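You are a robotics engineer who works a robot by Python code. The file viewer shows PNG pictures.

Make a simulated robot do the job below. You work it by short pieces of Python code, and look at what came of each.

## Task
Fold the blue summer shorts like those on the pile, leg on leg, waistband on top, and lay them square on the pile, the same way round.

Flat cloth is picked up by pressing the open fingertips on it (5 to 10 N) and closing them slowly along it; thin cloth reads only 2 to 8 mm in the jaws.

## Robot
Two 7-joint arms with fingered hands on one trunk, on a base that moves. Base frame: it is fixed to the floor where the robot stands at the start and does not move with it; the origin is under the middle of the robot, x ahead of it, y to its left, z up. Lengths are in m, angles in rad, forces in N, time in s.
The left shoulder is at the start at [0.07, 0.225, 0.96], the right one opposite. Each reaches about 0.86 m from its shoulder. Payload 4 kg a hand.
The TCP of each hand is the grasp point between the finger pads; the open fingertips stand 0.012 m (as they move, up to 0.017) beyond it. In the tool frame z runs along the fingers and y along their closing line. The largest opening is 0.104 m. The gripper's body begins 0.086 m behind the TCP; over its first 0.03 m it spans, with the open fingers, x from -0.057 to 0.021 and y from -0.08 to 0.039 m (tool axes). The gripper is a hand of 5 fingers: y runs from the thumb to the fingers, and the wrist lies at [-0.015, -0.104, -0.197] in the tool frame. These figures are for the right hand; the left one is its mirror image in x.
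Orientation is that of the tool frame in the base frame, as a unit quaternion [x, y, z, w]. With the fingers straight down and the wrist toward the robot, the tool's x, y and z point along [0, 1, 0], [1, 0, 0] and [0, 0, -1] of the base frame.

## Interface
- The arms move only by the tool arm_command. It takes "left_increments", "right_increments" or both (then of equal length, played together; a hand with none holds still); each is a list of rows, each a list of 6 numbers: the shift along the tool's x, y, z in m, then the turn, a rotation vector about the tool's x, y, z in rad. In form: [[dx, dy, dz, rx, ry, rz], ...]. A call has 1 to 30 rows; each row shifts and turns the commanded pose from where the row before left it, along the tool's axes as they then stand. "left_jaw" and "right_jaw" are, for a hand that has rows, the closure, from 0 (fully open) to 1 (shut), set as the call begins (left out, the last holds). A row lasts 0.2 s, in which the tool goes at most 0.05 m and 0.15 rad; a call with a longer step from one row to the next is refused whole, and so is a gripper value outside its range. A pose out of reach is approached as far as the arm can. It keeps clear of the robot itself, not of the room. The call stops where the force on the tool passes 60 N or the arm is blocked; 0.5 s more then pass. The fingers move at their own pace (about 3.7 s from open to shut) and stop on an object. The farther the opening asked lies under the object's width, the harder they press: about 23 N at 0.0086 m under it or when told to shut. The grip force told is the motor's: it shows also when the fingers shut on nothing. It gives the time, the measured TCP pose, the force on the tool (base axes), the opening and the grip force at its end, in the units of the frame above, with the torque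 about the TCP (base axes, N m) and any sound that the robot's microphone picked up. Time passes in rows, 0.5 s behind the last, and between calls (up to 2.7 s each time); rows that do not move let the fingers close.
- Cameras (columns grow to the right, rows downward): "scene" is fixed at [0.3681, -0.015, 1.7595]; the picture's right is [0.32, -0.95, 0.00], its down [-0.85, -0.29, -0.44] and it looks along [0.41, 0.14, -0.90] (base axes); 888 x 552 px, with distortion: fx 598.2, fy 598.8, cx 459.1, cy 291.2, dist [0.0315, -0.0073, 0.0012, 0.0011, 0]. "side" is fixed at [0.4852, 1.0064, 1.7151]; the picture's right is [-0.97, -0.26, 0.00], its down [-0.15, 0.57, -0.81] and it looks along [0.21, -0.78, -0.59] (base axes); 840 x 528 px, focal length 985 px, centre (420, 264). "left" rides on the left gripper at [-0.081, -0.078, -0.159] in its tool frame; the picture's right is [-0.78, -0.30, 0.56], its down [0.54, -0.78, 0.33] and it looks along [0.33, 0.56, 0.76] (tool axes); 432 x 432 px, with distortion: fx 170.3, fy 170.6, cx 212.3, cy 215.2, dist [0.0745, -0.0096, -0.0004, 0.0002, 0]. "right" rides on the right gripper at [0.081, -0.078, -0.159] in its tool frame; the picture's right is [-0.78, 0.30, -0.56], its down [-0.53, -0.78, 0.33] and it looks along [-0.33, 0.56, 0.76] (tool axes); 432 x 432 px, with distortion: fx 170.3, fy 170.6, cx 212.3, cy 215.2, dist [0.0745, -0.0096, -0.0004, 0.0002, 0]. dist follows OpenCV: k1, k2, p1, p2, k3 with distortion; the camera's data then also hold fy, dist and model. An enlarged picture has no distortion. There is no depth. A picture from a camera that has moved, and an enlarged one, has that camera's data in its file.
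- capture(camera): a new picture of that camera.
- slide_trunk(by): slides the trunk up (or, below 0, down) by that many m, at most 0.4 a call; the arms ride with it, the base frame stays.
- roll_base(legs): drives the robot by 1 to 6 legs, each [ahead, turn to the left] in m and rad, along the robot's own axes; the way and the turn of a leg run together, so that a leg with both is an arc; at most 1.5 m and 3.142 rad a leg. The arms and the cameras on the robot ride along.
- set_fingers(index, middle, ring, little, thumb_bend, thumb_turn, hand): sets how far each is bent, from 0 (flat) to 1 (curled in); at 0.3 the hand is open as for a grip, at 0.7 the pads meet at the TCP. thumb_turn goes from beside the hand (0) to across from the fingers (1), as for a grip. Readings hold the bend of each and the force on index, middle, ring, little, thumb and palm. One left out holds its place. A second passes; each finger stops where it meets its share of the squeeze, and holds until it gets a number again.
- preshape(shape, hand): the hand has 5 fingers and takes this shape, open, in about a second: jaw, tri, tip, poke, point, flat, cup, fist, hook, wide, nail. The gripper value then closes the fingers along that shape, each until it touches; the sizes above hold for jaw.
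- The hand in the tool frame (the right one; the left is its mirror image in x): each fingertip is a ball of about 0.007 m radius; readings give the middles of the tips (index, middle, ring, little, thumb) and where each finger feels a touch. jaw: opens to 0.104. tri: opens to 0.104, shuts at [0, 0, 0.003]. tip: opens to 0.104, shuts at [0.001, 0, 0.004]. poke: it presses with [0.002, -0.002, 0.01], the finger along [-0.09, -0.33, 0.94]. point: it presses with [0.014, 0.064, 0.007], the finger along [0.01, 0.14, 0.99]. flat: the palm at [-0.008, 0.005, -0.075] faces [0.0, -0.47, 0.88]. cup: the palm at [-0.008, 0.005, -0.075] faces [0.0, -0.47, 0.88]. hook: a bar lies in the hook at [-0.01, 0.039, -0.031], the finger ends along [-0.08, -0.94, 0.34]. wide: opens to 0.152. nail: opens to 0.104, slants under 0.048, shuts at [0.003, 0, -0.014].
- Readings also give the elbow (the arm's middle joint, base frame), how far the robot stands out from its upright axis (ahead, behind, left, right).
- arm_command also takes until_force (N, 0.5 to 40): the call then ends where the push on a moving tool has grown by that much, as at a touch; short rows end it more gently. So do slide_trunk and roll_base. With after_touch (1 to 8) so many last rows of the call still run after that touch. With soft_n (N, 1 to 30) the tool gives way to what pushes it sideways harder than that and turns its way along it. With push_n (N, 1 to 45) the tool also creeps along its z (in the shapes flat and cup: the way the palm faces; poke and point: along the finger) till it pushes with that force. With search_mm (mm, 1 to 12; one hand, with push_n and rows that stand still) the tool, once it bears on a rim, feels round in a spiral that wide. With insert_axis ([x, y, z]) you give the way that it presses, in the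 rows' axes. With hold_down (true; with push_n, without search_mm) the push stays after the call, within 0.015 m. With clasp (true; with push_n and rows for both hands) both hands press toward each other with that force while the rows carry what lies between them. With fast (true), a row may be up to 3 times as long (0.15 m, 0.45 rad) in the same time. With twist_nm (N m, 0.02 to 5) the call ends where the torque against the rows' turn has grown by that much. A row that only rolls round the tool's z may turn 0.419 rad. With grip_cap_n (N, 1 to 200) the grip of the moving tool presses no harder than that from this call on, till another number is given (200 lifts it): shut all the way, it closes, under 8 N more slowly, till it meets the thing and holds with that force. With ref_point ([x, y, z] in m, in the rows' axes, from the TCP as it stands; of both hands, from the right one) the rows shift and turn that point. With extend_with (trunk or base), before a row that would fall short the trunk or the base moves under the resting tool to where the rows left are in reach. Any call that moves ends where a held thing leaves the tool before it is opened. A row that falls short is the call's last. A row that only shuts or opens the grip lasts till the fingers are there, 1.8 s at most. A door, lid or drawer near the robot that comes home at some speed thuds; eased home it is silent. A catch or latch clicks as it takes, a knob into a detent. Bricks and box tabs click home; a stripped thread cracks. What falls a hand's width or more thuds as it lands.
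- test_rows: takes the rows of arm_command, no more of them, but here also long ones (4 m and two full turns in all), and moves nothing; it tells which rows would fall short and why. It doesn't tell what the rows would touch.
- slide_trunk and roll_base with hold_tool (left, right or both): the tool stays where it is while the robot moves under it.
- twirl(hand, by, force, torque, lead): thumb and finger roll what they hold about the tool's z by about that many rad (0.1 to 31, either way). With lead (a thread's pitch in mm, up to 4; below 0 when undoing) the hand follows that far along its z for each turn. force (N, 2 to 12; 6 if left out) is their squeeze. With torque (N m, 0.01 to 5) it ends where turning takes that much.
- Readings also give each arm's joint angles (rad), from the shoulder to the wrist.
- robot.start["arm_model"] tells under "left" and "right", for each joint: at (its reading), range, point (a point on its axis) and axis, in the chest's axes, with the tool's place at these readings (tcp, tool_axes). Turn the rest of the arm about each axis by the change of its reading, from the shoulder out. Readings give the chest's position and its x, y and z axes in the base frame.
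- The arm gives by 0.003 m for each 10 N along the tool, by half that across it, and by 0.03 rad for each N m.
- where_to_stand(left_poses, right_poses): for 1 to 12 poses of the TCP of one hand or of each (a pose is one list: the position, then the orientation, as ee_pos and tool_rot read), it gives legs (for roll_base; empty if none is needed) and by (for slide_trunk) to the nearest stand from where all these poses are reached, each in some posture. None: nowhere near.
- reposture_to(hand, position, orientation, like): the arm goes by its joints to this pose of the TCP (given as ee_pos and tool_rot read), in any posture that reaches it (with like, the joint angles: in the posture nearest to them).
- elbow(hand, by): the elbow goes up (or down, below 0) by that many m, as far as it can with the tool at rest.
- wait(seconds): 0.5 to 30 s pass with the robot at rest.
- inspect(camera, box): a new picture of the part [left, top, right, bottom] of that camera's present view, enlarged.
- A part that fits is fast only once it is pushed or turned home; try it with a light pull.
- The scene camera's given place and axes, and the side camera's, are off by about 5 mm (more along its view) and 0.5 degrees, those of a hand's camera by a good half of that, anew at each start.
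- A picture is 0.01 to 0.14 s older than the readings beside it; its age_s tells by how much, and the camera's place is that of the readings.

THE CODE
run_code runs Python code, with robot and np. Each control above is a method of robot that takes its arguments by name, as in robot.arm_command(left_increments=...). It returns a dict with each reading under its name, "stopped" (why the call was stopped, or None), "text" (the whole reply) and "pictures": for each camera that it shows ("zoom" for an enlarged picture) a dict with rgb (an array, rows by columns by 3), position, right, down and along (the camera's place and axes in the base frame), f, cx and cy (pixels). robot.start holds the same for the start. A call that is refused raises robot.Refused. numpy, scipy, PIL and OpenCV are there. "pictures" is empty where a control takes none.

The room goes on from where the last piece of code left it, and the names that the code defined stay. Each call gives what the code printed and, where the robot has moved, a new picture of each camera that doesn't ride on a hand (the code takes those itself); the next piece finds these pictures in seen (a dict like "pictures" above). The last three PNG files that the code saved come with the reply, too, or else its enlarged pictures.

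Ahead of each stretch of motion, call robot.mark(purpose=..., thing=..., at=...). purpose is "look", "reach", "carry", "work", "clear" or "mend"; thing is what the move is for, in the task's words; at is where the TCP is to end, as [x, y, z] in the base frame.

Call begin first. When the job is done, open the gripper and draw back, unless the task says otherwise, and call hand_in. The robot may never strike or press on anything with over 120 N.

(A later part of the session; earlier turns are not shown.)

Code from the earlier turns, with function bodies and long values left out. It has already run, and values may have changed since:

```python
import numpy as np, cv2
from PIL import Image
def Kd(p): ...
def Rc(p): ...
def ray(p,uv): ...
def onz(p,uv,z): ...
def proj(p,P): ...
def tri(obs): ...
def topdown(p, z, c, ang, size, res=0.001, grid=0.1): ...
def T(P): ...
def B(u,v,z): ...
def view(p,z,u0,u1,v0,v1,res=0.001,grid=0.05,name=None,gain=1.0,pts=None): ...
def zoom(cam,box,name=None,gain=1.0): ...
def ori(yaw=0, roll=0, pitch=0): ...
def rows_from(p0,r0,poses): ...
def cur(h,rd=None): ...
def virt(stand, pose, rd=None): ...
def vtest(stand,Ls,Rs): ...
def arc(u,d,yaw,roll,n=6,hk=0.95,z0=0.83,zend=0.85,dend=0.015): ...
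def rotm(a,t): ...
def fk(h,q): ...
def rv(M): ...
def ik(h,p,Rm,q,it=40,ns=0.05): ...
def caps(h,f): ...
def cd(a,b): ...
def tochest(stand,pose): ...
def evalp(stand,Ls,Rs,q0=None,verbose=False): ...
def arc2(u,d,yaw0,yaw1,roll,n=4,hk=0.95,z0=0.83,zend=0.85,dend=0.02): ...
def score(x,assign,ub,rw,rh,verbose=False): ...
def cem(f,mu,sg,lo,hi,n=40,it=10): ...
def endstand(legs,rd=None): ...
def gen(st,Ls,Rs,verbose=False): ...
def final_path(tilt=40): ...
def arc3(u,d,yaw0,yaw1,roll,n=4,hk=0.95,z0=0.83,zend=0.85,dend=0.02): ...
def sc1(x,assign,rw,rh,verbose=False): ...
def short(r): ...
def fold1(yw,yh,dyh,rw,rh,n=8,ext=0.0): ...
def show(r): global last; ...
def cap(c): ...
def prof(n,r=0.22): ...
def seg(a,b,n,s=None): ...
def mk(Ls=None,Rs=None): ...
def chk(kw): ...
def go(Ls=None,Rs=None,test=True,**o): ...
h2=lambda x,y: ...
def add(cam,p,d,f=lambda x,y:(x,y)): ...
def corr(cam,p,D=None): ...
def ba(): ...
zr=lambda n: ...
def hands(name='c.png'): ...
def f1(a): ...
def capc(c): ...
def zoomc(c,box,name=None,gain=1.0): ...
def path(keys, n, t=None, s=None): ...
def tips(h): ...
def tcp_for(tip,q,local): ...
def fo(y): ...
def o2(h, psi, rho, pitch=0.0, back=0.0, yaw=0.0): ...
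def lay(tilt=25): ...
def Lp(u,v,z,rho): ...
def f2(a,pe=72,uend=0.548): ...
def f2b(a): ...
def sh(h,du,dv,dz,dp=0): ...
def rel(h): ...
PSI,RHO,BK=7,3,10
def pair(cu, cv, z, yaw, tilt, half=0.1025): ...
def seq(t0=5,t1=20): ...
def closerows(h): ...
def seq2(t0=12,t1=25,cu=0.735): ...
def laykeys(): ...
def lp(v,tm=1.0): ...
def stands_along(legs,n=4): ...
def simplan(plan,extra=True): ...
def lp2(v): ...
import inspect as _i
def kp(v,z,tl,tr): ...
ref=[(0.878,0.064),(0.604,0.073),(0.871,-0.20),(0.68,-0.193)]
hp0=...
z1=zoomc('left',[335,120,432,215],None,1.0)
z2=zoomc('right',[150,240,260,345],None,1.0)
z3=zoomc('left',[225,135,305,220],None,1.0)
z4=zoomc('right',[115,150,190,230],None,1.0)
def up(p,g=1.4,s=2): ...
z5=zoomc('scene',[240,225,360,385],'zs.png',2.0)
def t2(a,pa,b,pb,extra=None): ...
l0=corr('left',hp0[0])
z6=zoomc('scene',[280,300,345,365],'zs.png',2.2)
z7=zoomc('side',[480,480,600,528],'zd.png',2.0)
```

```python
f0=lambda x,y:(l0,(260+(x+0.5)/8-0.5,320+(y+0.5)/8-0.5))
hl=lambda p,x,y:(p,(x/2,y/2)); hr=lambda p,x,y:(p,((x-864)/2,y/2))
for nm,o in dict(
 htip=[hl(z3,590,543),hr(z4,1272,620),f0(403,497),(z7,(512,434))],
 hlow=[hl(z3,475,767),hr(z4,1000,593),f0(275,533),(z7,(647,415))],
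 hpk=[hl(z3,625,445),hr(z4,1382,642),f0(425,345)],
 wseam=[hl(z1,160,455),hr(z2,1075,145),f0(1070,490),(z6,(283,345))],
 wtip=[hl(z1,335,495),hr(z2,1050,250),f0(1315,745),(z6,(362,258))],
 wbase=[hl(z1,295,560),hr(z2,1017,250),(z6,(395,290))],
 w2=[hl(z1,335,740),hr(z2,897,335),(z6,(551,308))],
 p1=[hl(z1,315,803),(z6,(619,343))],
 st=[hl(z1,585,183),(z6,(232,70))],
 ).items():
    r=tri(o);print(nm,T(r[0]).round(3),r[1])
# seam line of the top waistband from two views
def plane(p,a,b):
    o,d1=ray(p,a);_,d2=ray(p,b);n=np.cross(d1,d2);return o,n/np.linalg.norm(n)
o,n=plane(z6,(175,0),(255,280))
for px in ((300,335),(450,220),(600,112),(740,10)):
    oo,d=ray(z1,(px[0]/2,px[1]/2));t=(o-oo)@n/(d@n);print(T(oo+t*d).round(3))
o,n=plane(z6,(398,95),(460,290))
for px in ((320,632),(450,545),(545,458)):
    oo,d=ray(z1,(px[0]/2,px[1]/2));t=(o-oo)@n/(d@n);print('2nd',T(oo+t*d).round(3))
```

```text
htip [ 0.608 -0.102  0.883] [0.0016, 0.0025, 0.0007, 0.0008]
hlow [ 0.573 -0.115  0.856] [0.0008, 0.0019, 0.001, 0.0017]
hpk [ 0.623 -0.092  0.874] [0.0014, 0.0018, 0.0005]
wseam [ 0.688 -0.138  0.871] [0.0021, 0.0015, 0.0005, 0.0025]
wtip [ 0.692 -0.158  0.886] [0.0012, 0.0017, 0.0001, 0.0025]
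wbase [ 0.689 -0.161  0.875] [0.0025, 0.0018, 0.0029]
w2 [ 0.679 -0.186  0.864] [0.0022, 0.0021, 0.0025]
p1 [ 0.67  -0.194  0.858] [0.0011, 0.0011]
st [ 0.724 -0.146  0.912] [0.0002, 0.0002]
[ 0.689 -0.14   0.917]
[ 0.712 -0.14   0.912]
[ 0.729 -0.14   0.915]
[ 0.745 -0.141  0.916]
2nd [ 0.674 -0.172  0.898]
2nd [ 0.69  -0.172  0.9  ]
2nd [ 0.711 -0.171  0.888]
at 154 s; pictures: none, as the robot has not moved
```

```python
TR=np.array([[0.006,0.059,0.003],[-0.011,0.059,0.004],[-0.028,0.06,0],[-0.043,0.057,-0.019],[0,-0.06,0.002]])
TL=TR*[-1,1,1]
def fp(h,u,v,zb,q):
    loc=(TR if h=='right' else TL)[1]
    return (tcp_for(B(u,v,zb+0.007),q,loc),q)
def tp(h,pose): return np.array([T(pose[0]+pose[1].apply(t)) for t in (TR if h=='right' else TL)]).round(3)
qR=o2('right',0,5,22,BK,89); qL=o2('left',0,5,22,BK,16)
print(tp('right',fp('right',0.716,-0.125,0.868,qR)))
print(tp('left',fp('left',0.636,-0.082,0.860,qL)))
RK=[cur('right'),fp('right',0.714,-0.108,0.90,qR),fp('right',0.716,-0.125,0.869,qR)]
Ra=path(RK,9,[0,0.7,1])
Rb=path([RK[-1],fp('right',0.714,-0.20,0.865,qR),fp('right',0.712,-0.235,0.885,qR),fp('right',0.71,-0.30,0.97,qR)],14,[0,0.55,0.72,1])
chk(mk(None,Ra+Rb))
LK=[cur('left'),fp('left',0.640,-0.080,0.91,qL),fp('left',0.636,-0.082,0.861,qL)]
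La=path(LK,13,[0,0.75,1])
print(T(LK[1][0]),T(cur('left')[0]))
chk(mk(La,(Ra+Rb)[-1:]*13)) if False else None
```

```text
[[ 0.699 -0.125  0.877]
 [ 0.716 -0.125  0.875]
 [ 0.733 -0.125  0.878]
 [ 0.75  -0.132  0.894]
 [ 0.703 -0.242  0.853]]
[[ 0.64  -0.098  0.869]
 [ 0.636 -0.082  0.867]
 [ 0.632 -0.065  0.87 ]
 [ 0.621 -0.051  0.886]
 [ 0.526 -0.125  0.845]]
right_increments 23 max step 0.032 0.084
every row is in reach
[ 0.58646129 -0.10638905  0.90956868] [ 0.50037544 -0.12279667  0.9854    ]
at 154 s; pictures: scene, side
```

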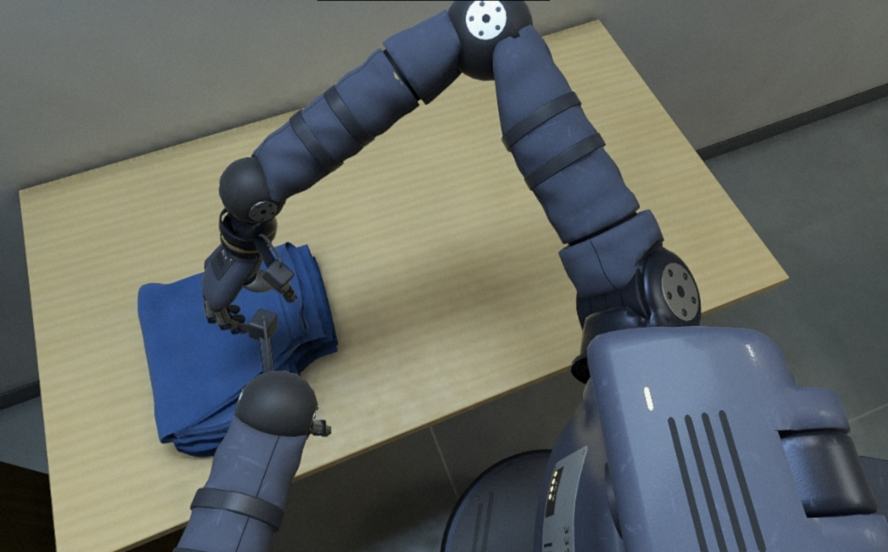

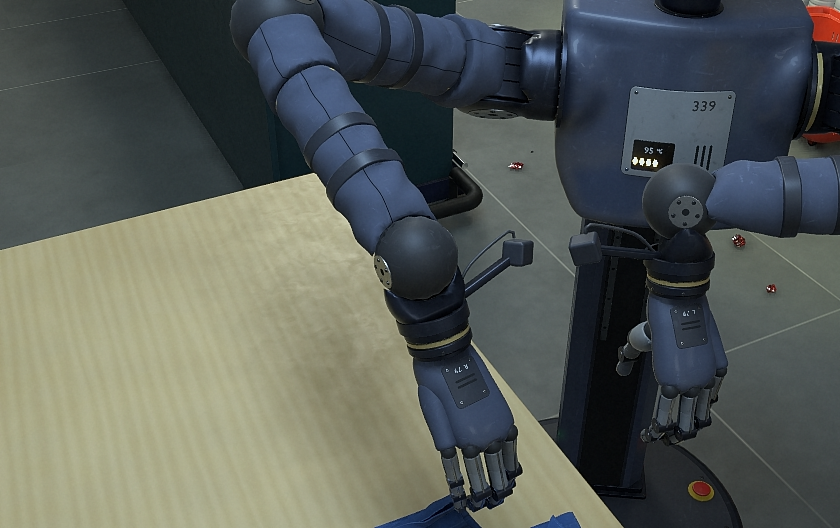

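```python
robot.mark(purpose='work',thing='waistband of the blue summer shorts',at=[float(x) for x in Rb[8][0]])
r=go(None,Ra,right_jaw=0.0)
print(tips('right').round(3))
z1=zoomc('left',[320,110,432,225],None);pr=cap('right')
Image.fromarray(np.hstack([up(z1),up(pr,1.1)])).save('w.png')
z5=zoomc('scene',[240,235,360,375],'zs.png',2.0)
```

```text
right_increments 9 max step 0.019 0.084
every row is in reach
t 155.8 stopped None base [ 0.22  -0.473] 58.1 chest 1.1678
  left [ 0.5013 -0.1225  0.9848] F [-0.3 -0.1 -0.2] open 0.0612 grip 0.1 ff [0.1, 0.1, 0.1, 0.1, 0.0, 0.0] elb [0.2  0.   1.24]
  right [ 0.705  -0.1836  0.8678] F [-2.   0.7  1.3] open 0.0968 grip 0.1 ff [0.1, 0.1, 0.0, 0.0, 0.0, 0.0] elb [ 0.77 -0.58  1.21]
   ["right joints allow a turn about the tool's z of: [0.0, -1.745]"]
[[ 0.7   -0.127  0.877]
 [ 0.717 -0.125  0.875]
 [ 0.734 -0.126  0.878]
 [ 0.75  -0.132  0.894]
 [ 0.704 -0.241  0.854]]
at 157 s; pictures: scene, side, w.png, zs.png
```

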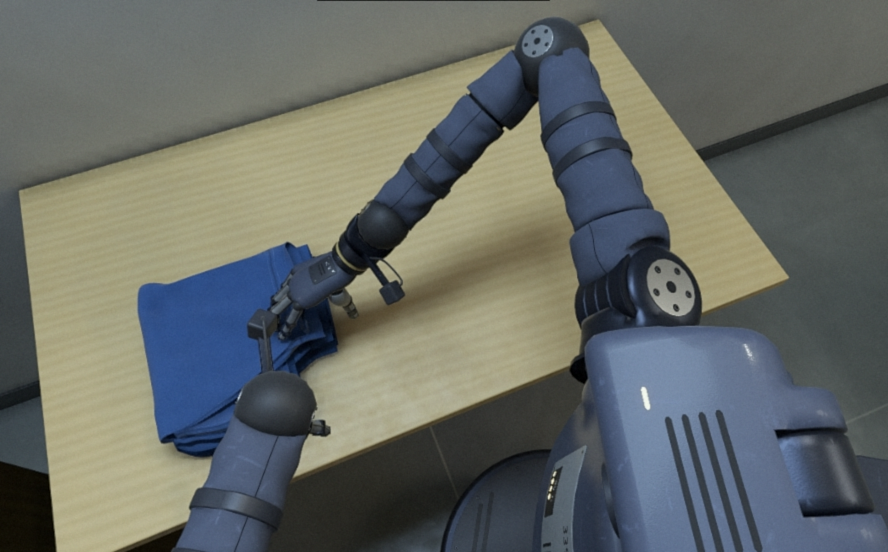

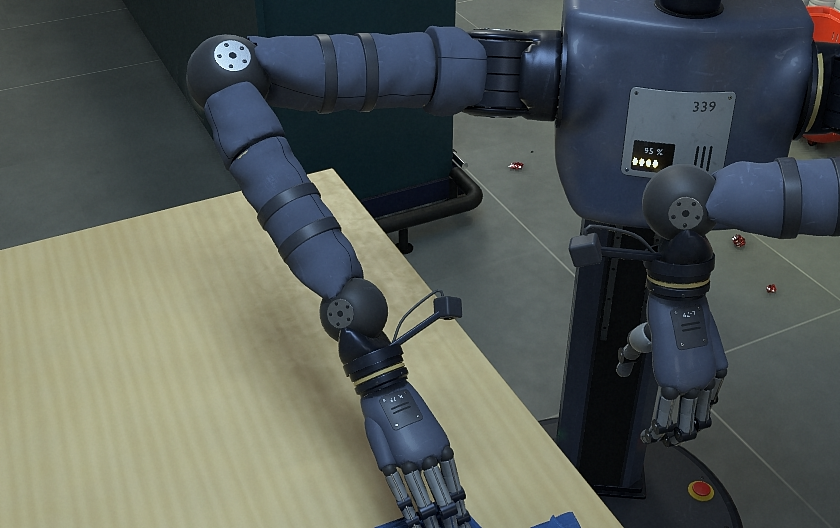

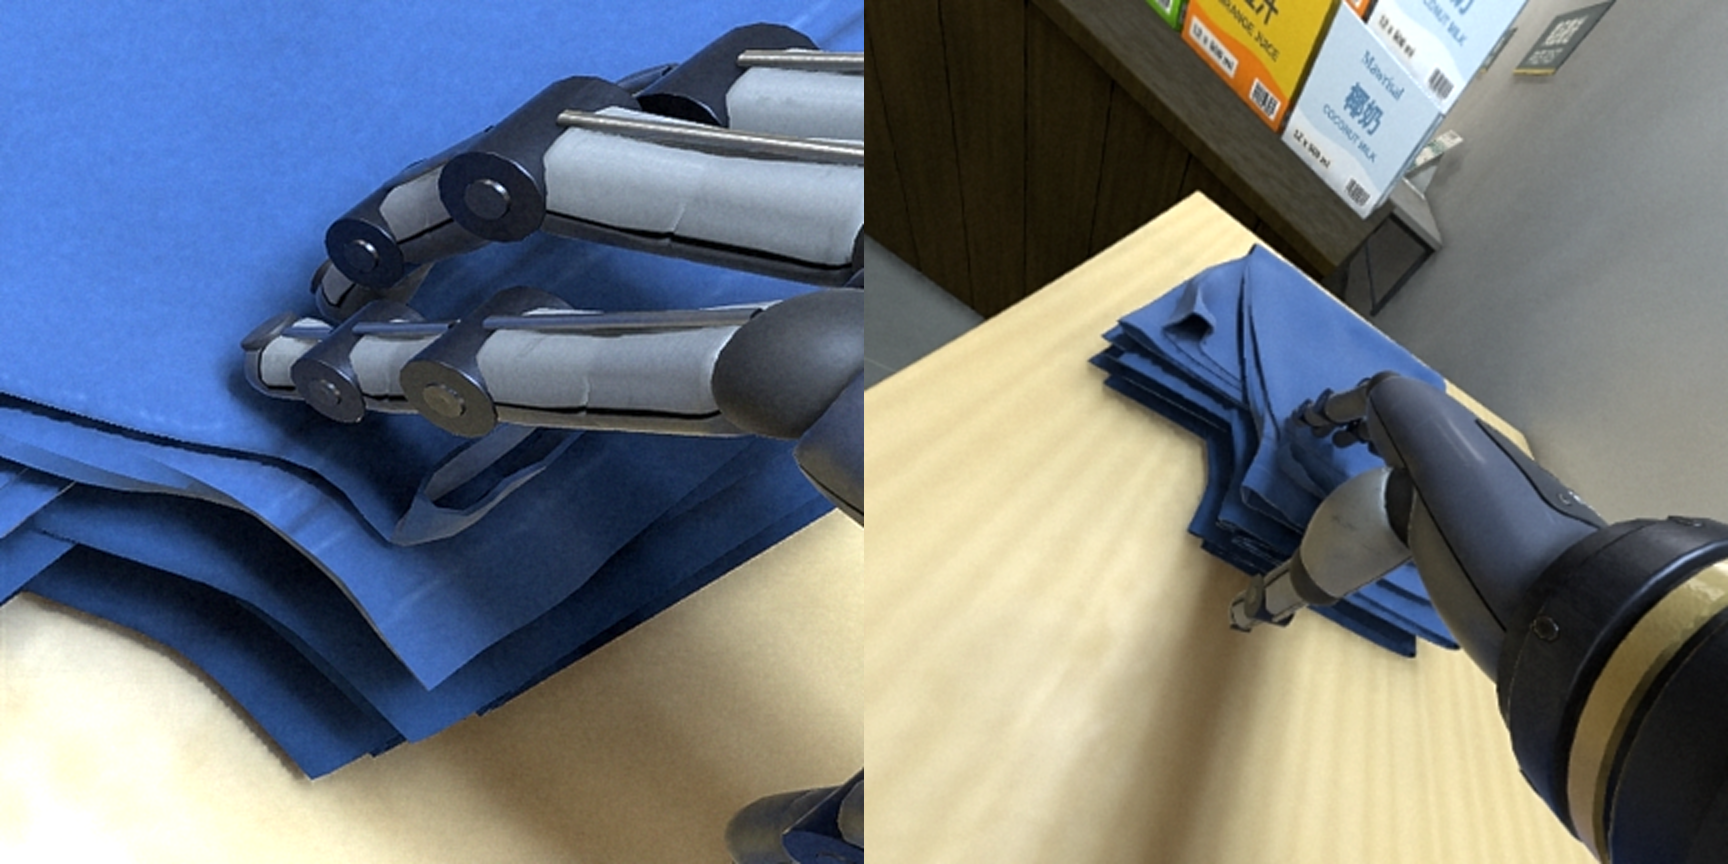

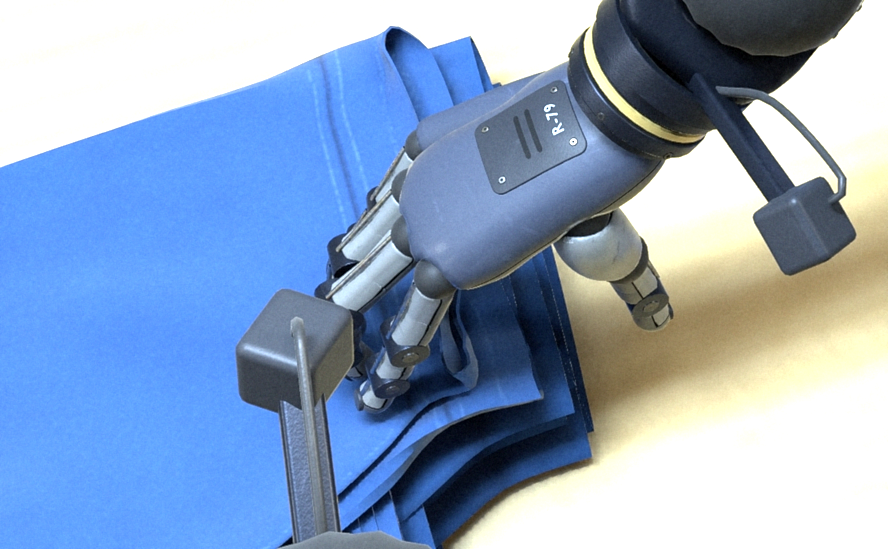

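```python
keys=[cur('right'),fp('right',0.714,-0.15,0.8645,qR),fp('right',0.712,-0.205,0.862,qR),fp('right',0.711,-0.24,0.885,qR),fp('right',0.70,-0.33,0.97,qR)]
Rb=path(keys,17,[0,0.17,0.55,0.72,1])
r=go(None,Rb)
z1=zoomc('left',[320,110,432,225],None);pr=zoomc('right',[120,60,300,260])
Image.fromarray(np.hstack([up(z1),up(pr,1.3)])).save('w.png')
z5=zoomc('scene',[240,235,360,375],'zs.png',2.0)
```

```text
right_increments 17 max step 0.032 0.002
every row is in reach
t 162.6 stopped None base [ 0.22  -0.473] 58.1 chest 1.1687
  left [ 0.5008 -0.122   0.9848] F [-0.5 -0.5 -0.3] open 0.0612 grip 0.2 ff [0.0, 0.0, 0.0, 0.0, 0.0, 0.1] elb [0.2  0.   1.24]
  right [ 0.6883 -0.3883  0.9689] F [-1.3 -0.3 -0.9] open 0.0968 grip 0.0 ff [0.0, 0.0, 0.1, 0.0, 0.0, 0.1] elb [ 0.63 -0.7   1.39]
   ["right joints allow a turn about the tool's z of: [0.175, -3.84]"]
at 163 s; pictures: scene, side, w.png, zs.png
```

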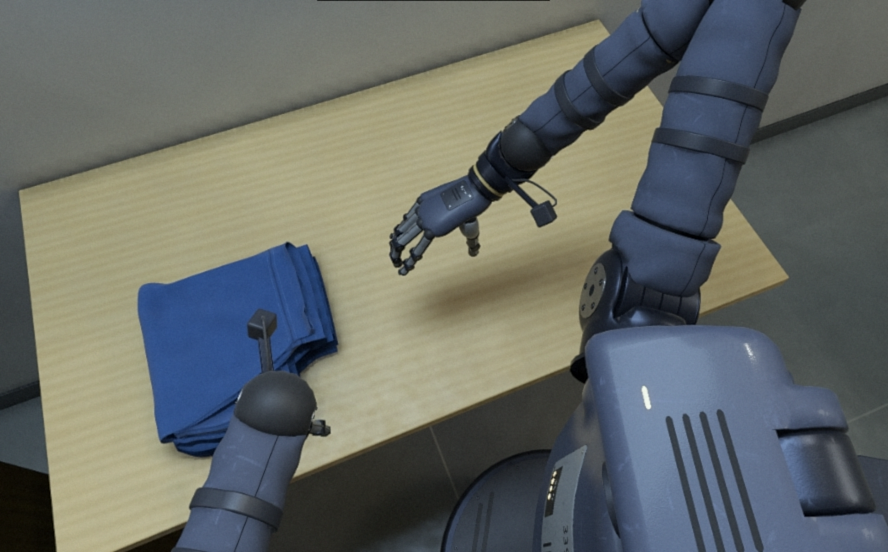

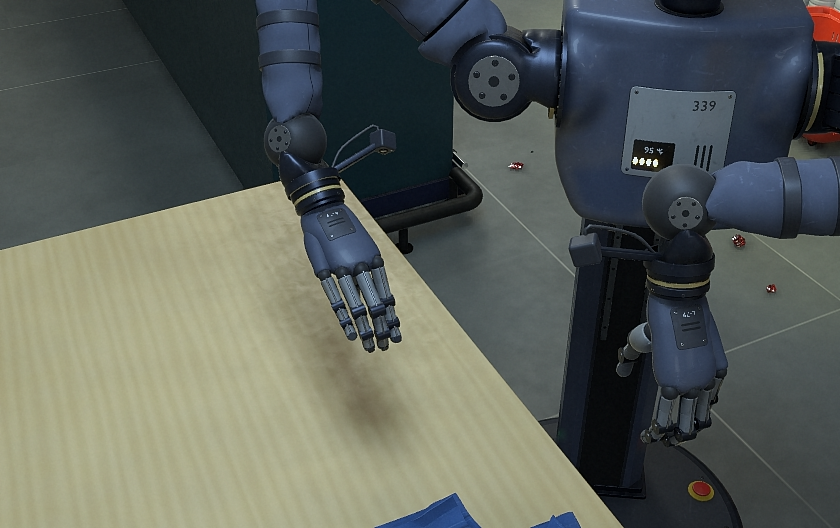

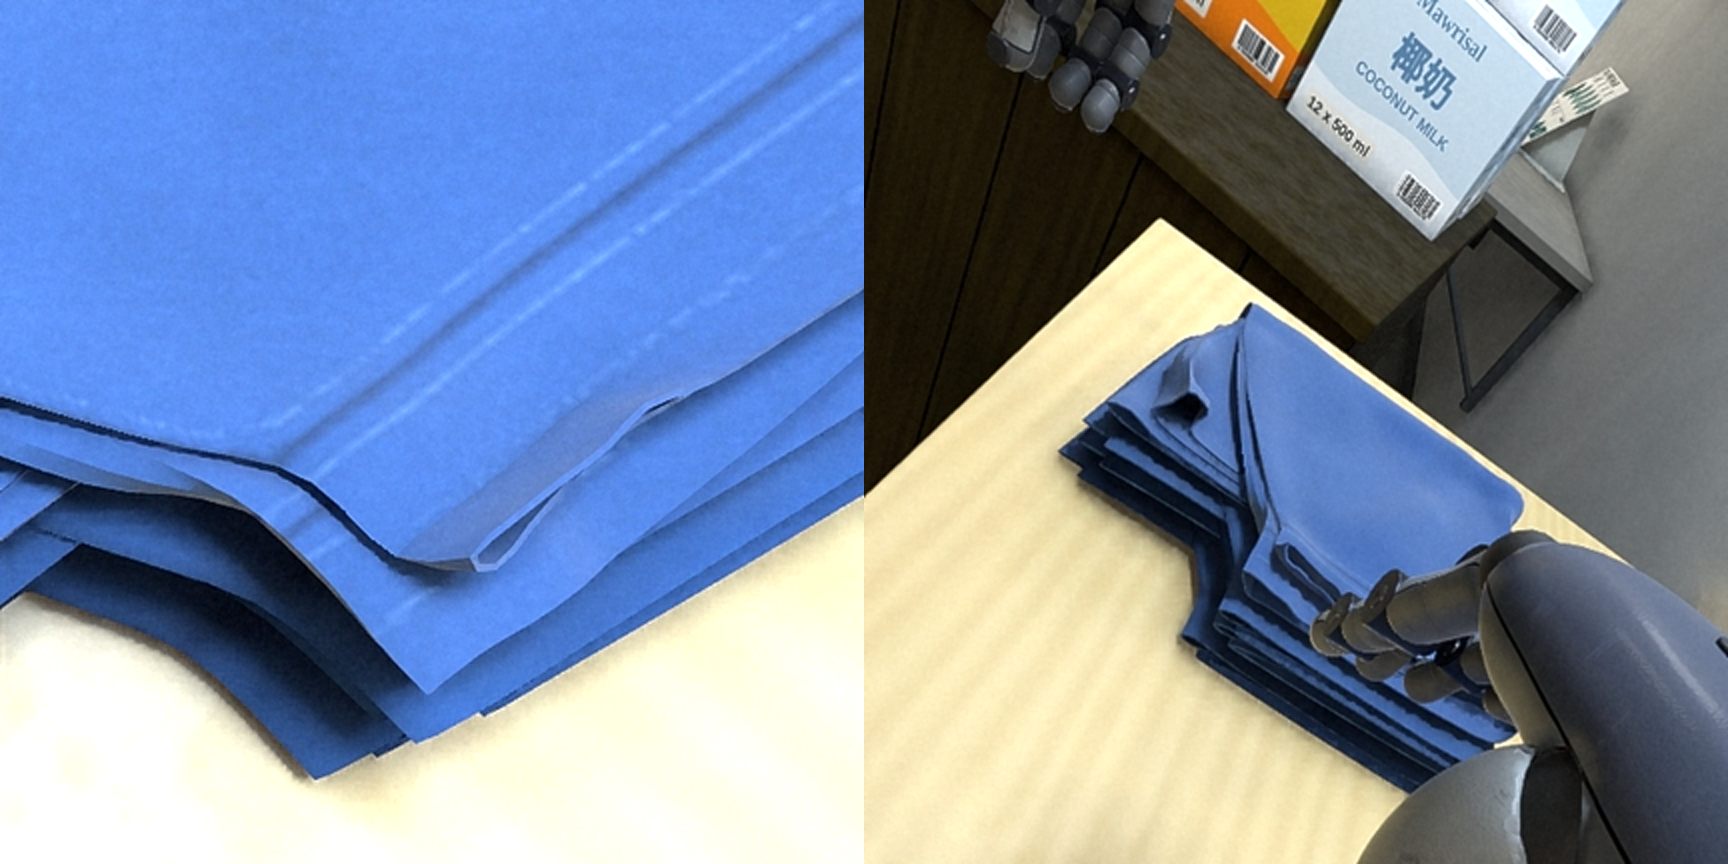

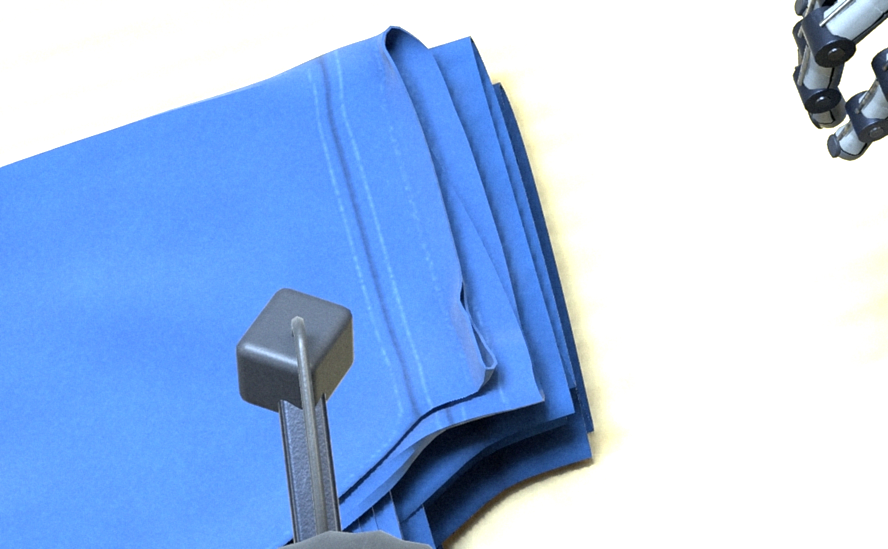

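```python
LK=[cur('left'),fp('left',0.641,-0.079,0.91,qL),fp('left',0.638,-0.081,0.860,qL)]
La=path(LK,14,[0,0.78,1])
Lb=path([LK[-1],fp('left',0.565,-0.102,0.854,qL),fp('left',0.535,-0.11,0.88,qL),fp('left',0.48,-0.10,0.97,qL)],14,[0,0.55,0.72,1])
print([tp('left',p)[[1,4]].tolist() for p in La[6:]])
if chk(mk(La+Lb,None)):
    robot.mark(purpose='work',thing='hem corner of the blue summer shorts',at=[float(x) for x in Lb[7][0]])
    r=go(La,None,left_jaw=0.0)
    print(tips('left').round(3))
    pl=zoomc('left',[130,130,300,300]);pr=zoomc('right',[140,110,230,200])
    Image.fromarray(np.hstack([up(pl),up(pr,1.3)])).save('w.png')
```

```text
[[[0.615, -0.062, 0.943], [0.529, -0.146, 0.946]], [[0.626, -0.066, 0.936], [0.531, -0.138, 0.931]], [[0.635, -0.071, 0.928], [0.532, -0.131, 0.915]], [[0.64, -0.077, 0.919], [0.532, -0.123, 0.899]], [[0.641, -0.079, 0.905], [0.531, -0.122, 0.883]], [[0.64, -0.08, 0.886], [0.53, -0.122, 0.864]], [[0.639, -0.081, 0.873], [0.529, -0.123, 0.851]], [[0.638, -0.081, 0.867], [0.528, -0.124, 0.845]]]
left_increments 28 max step 0.032 0.14
every row is in reach
left_increments 14 max step 0.019 0.14
every row is in reach
t 168.7 stopped None base [ 0.22  -0.473] 58.1 chest 1.1673
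  left [ 0.584  -0.1077  0.8599] F [ 0.  -0.4  2.3] open 0.0968 grip 0.1 ff [0.0, 0.0, 0.1, 0.1, 0.0, 0.1] elb [0.18 0.02 1.14]
  right [ 0.6884 -0.3884  0.9689] F [-1.1 -0.1 -0.5] open 0.0968 grip 0.1 ff [0.0, 0.1, 0.0, 0.0, 0.0, 0.1] elb [ 0.63 -0.7   1.39]
   ["left joints allow a turn about the tool's z of: [2.443, -2.443]"]
[[ 0.64  -0.097  0.869]
 [ 0.638 -0.081  0.868]
 [ 0.633 -0.064  0.87 ]
 [ 0.622 -0.051  0.887]
 [ 0.528 -0.125  0.847]]
at 169 s; pictures: scene, side, w.png
```

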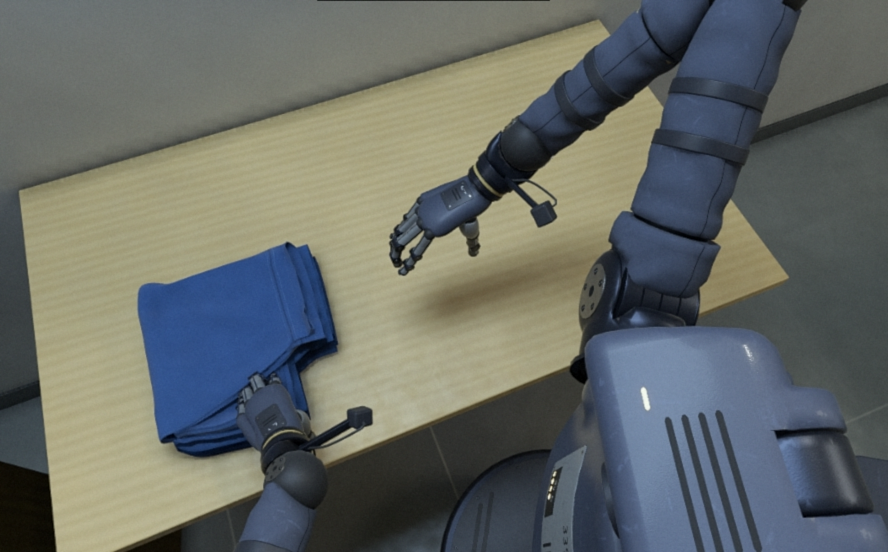

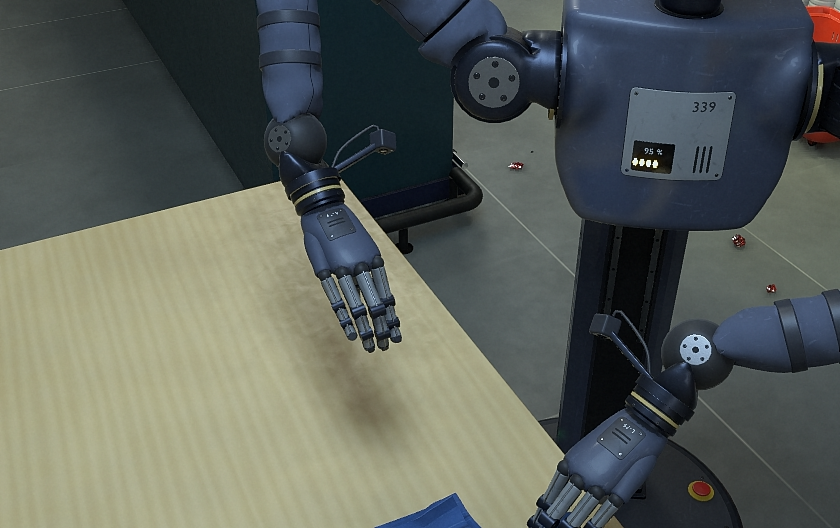

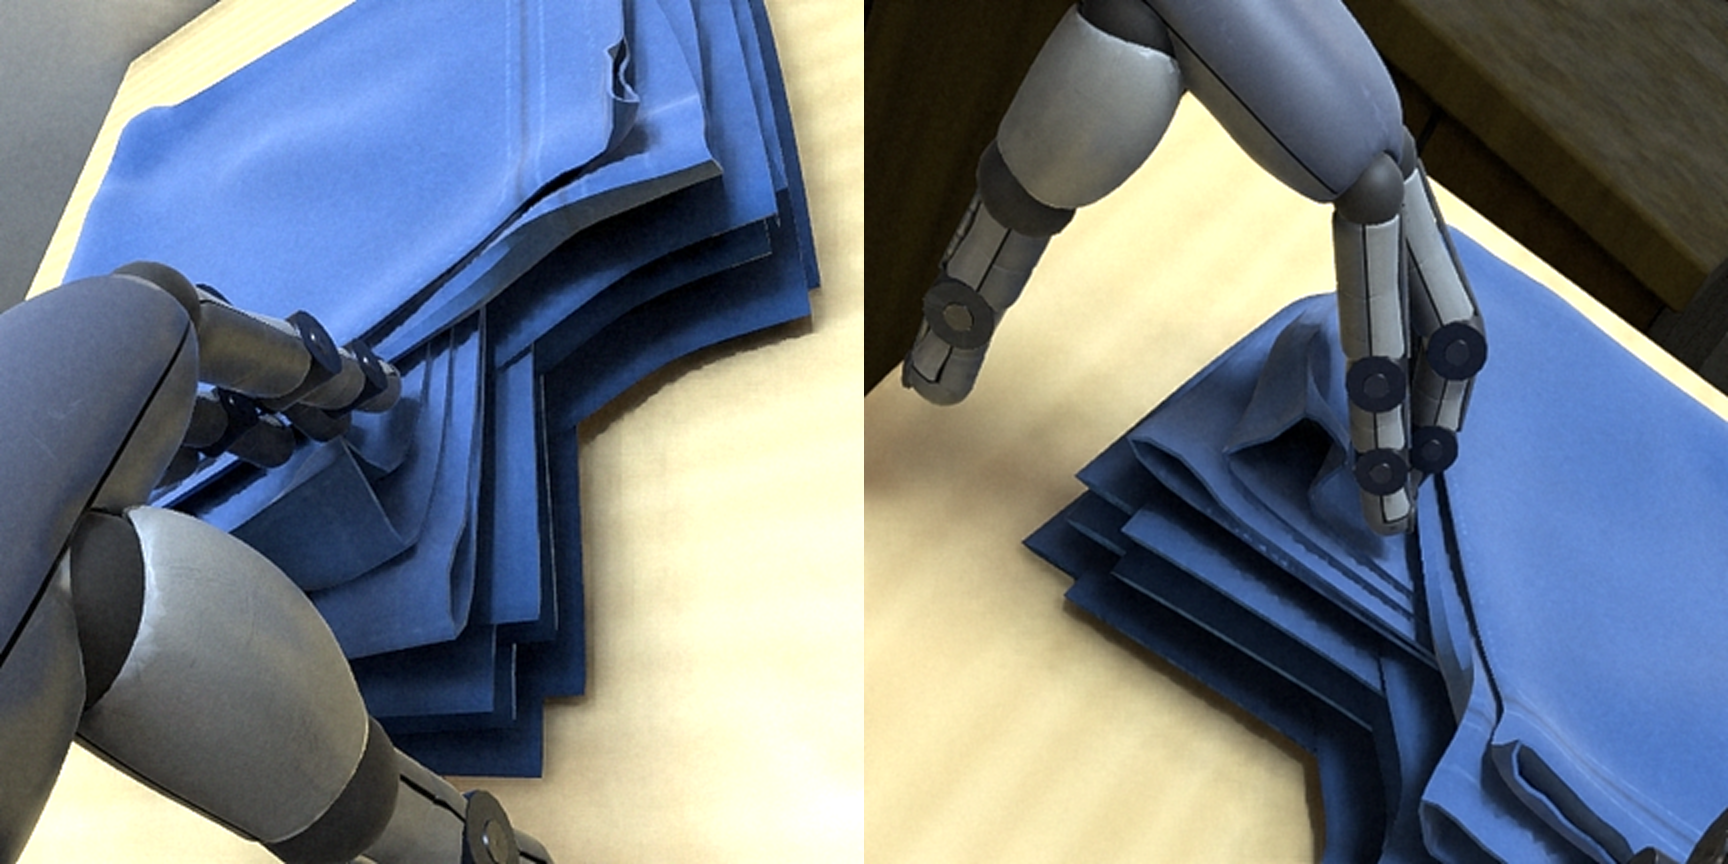

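```python
keys=[cur('left'),fp('left',0.622,-0.082,0.8535,qL),fp('left',0.562,-0.092,0.851,qL),fp('left',0.535,-0.095,0.872,qL),fp('left',0.47,-0.06,0.97,qL)]
Lb=path(keys,18,[0,0.15,0.58,0.73,1])
r=go(Lb,None)
pl=zoomc('left',[130,90,330,290]);pr=zoomc('right',[140,110,260,230])
Image.fromarray(np.hstack([up(pl),up(pr,1.3)])).save('w.png')
z5=zoomc('scene',[110,220,370,480],'zs.png',1.8)
```

```text
left_increments 18 max step 0.031 0.002
every row is in reach
t 174.8 stopped None base [ 0.22  -0.473] 58.1 chest 1.1674
  left [ 0.4167 -0.0863  0.9694] F [ 0.4 -2.4 -0.3] open 0.0968 grip 0.2 ff [0.1, 0.1, 0.2, 0.1, 0.0, 0.1] elb [-0.    0.02  1.22]
  right [ 0.6883 -0.3883  0.9689] F [-2.1  0.5 -0.2] open 0.0968 grip 0.1 ff [0.1, 0.0, 0.0, 0.1, 0.0, 0.1] elb [ 0.63 -0.7   1.39]
   ["left joints allow a turn about the tool's z of: [0.524, -1.92]"]
at 176 s; pictures: scene, side, w.png, zs.png
```

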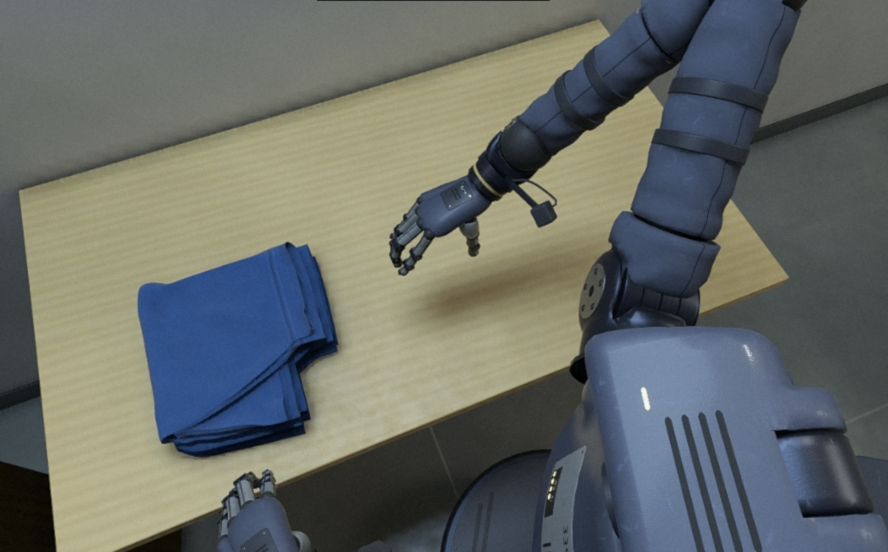

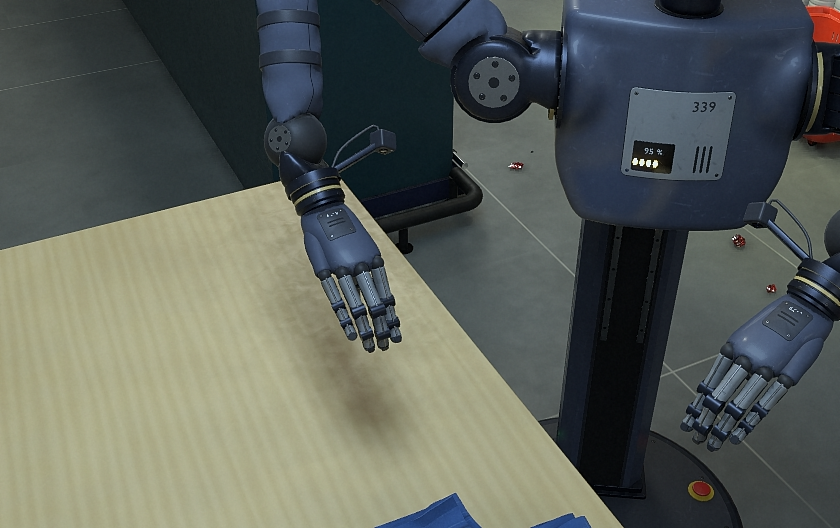

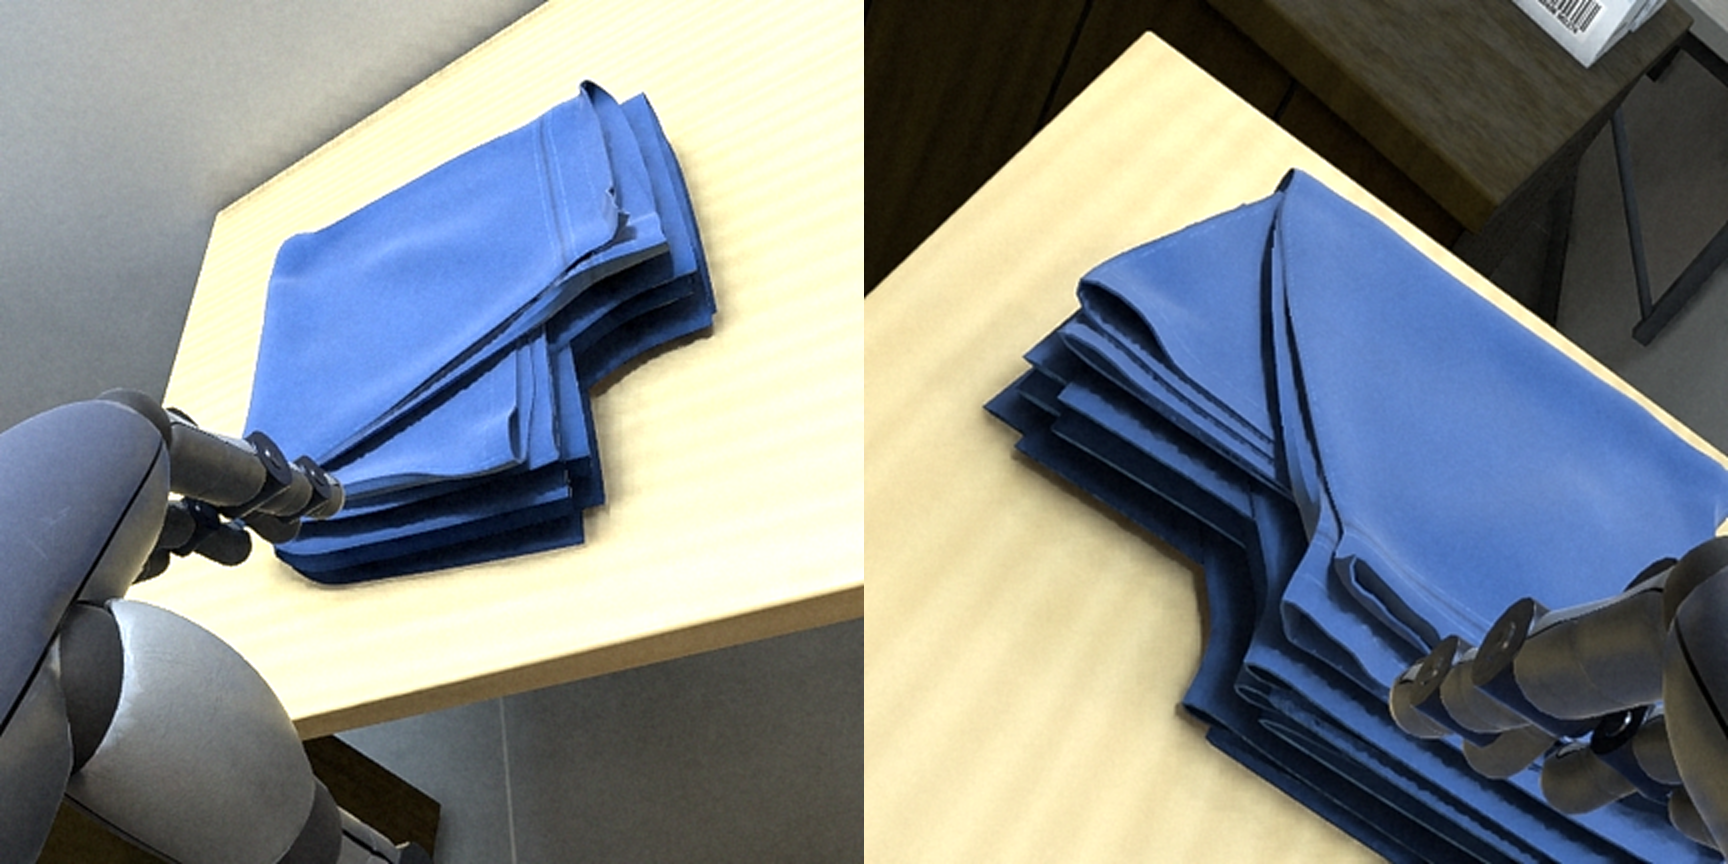

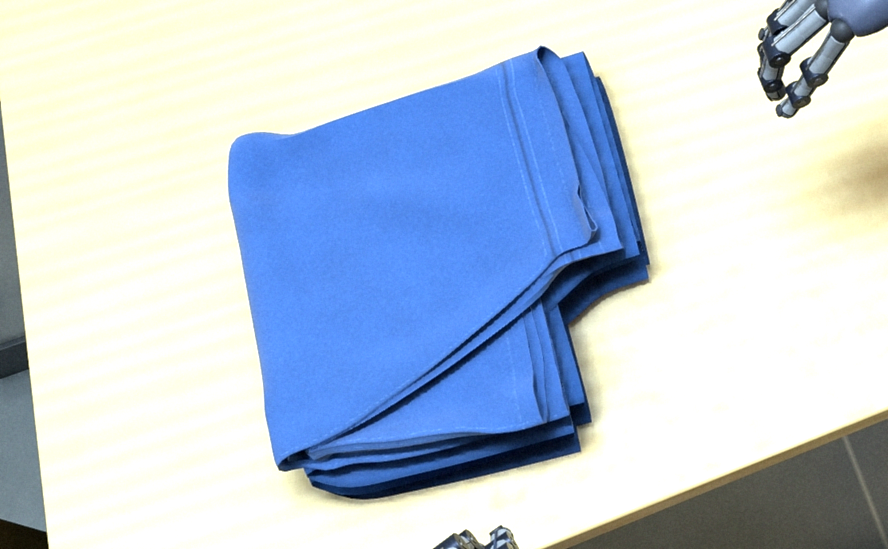

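```python
s0=corr('scene',robot.start['pictures']['scene']);s1=capc('scene')
a=view(s0,0.845,0.5,0.95,-0.3,0.15,0.0006,pts=ref,gain=1.7);b=view(z5,0.866,0.5,0.95,-0.3,0.15,0.0006,pts=ref,gain=1.7)
Image.fromarray(np.hstack([a,b])).save('td.png')
d0=robot.start['pictures']['side']['rgb'];d1=cap('side')['rgb']
Image.fromarray(np.hstack([d0,d1])).save('sd.png')
Image.fromarray(np.hstack([s0['rgb'],s1['rgb']])).save('sc.png')
```

```text
at 178 s; pictures: td.png, sd.png, sc.png
```

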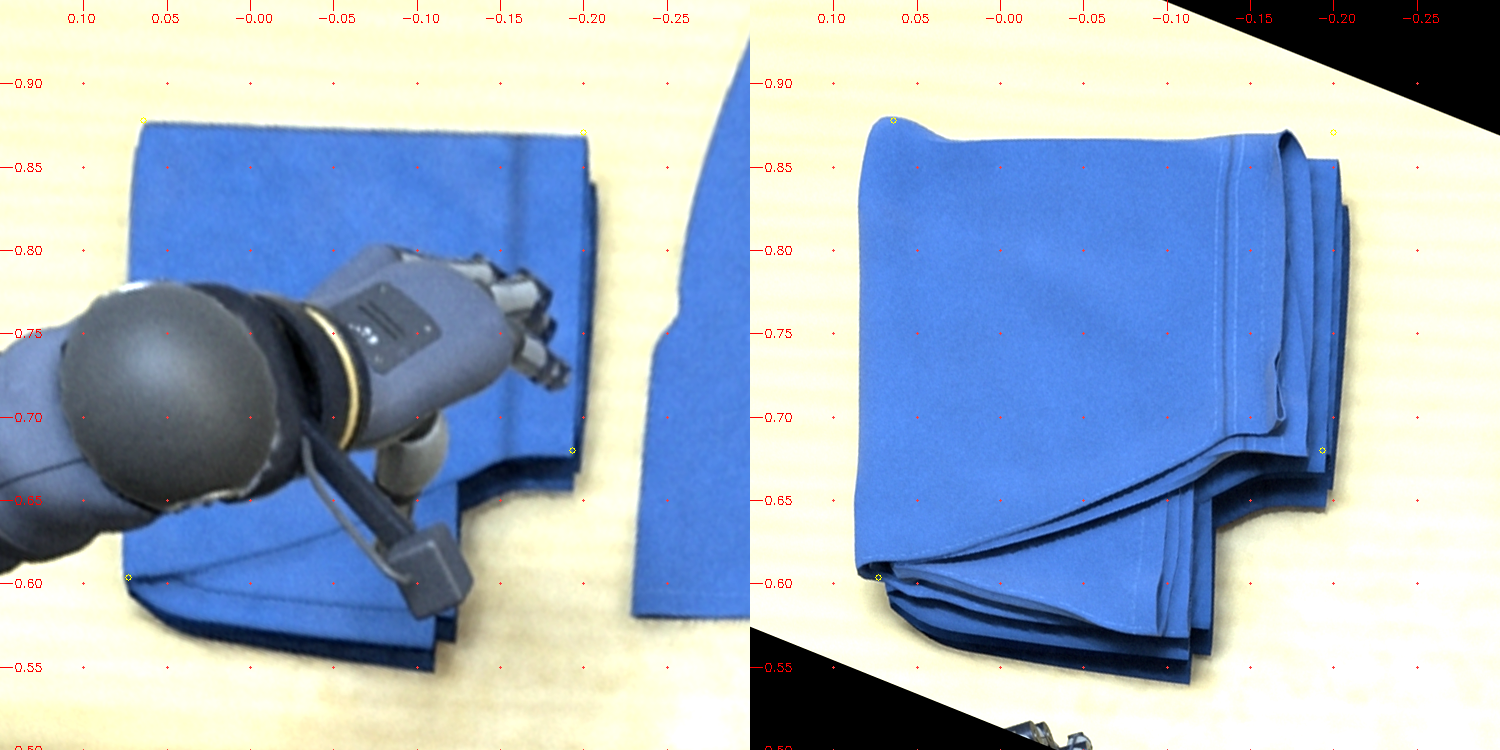

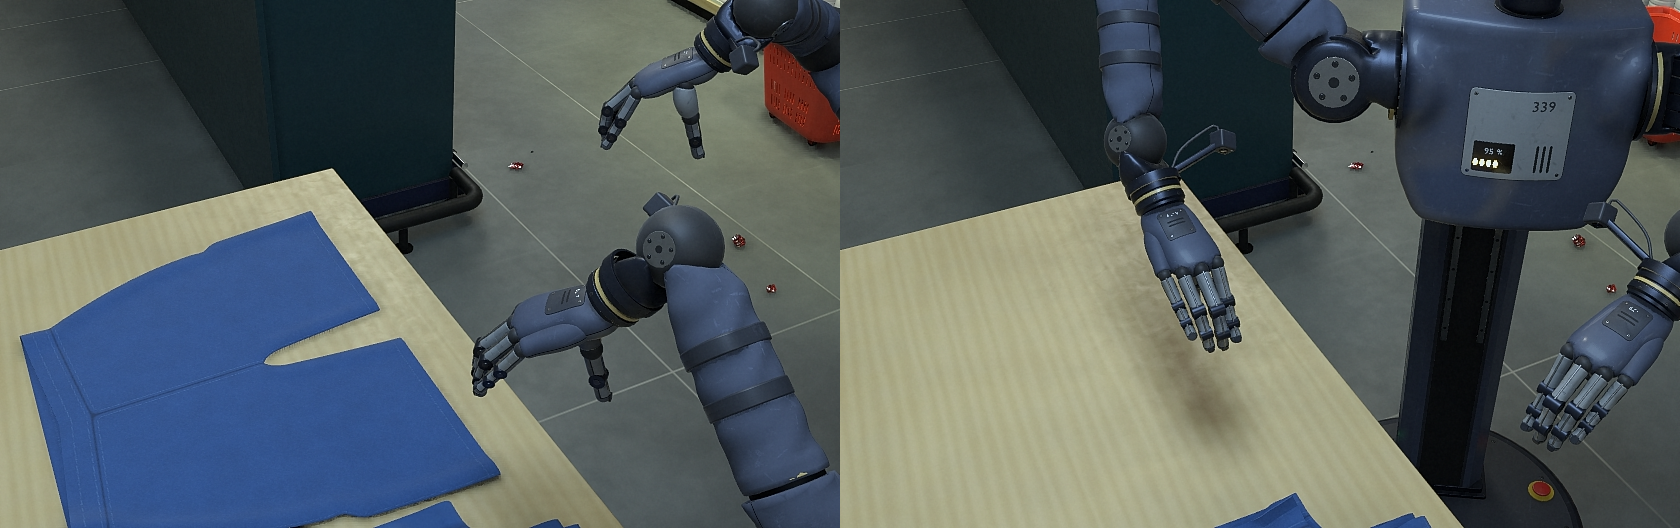

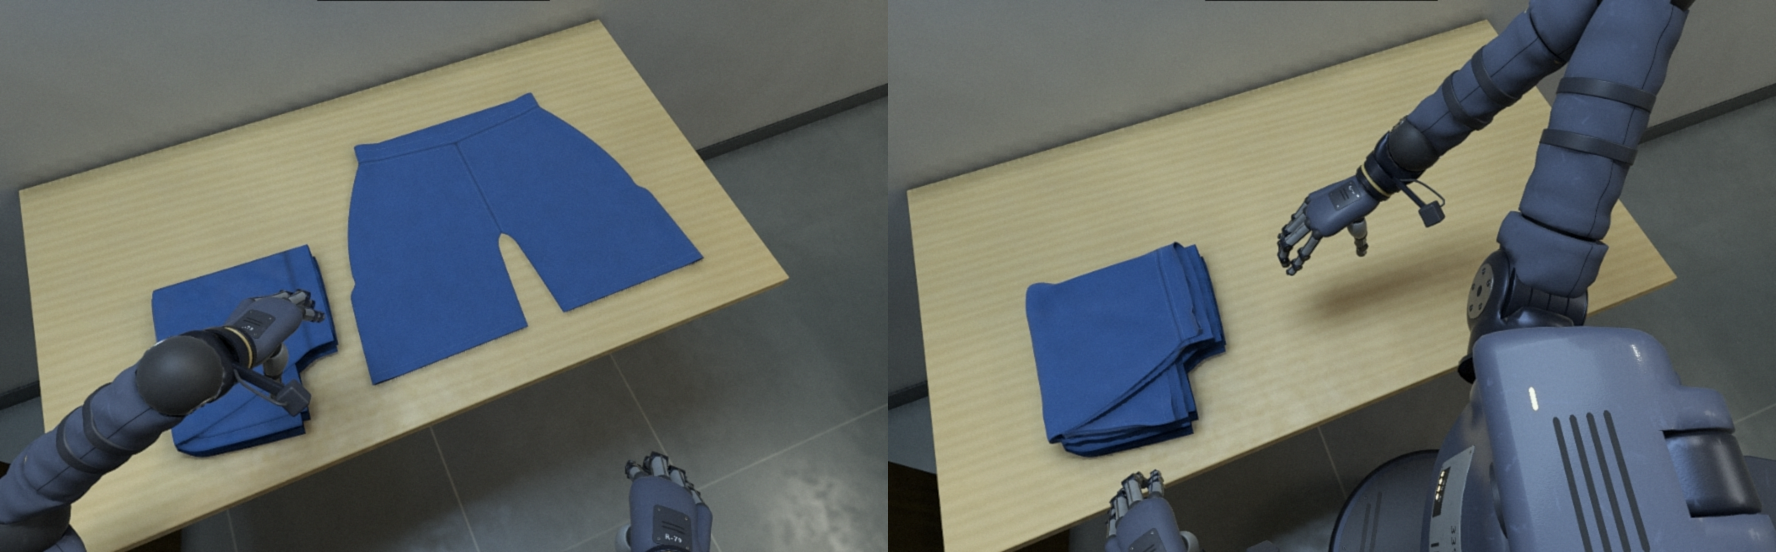

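Request:
hand_in()

```text
Handed in.
```

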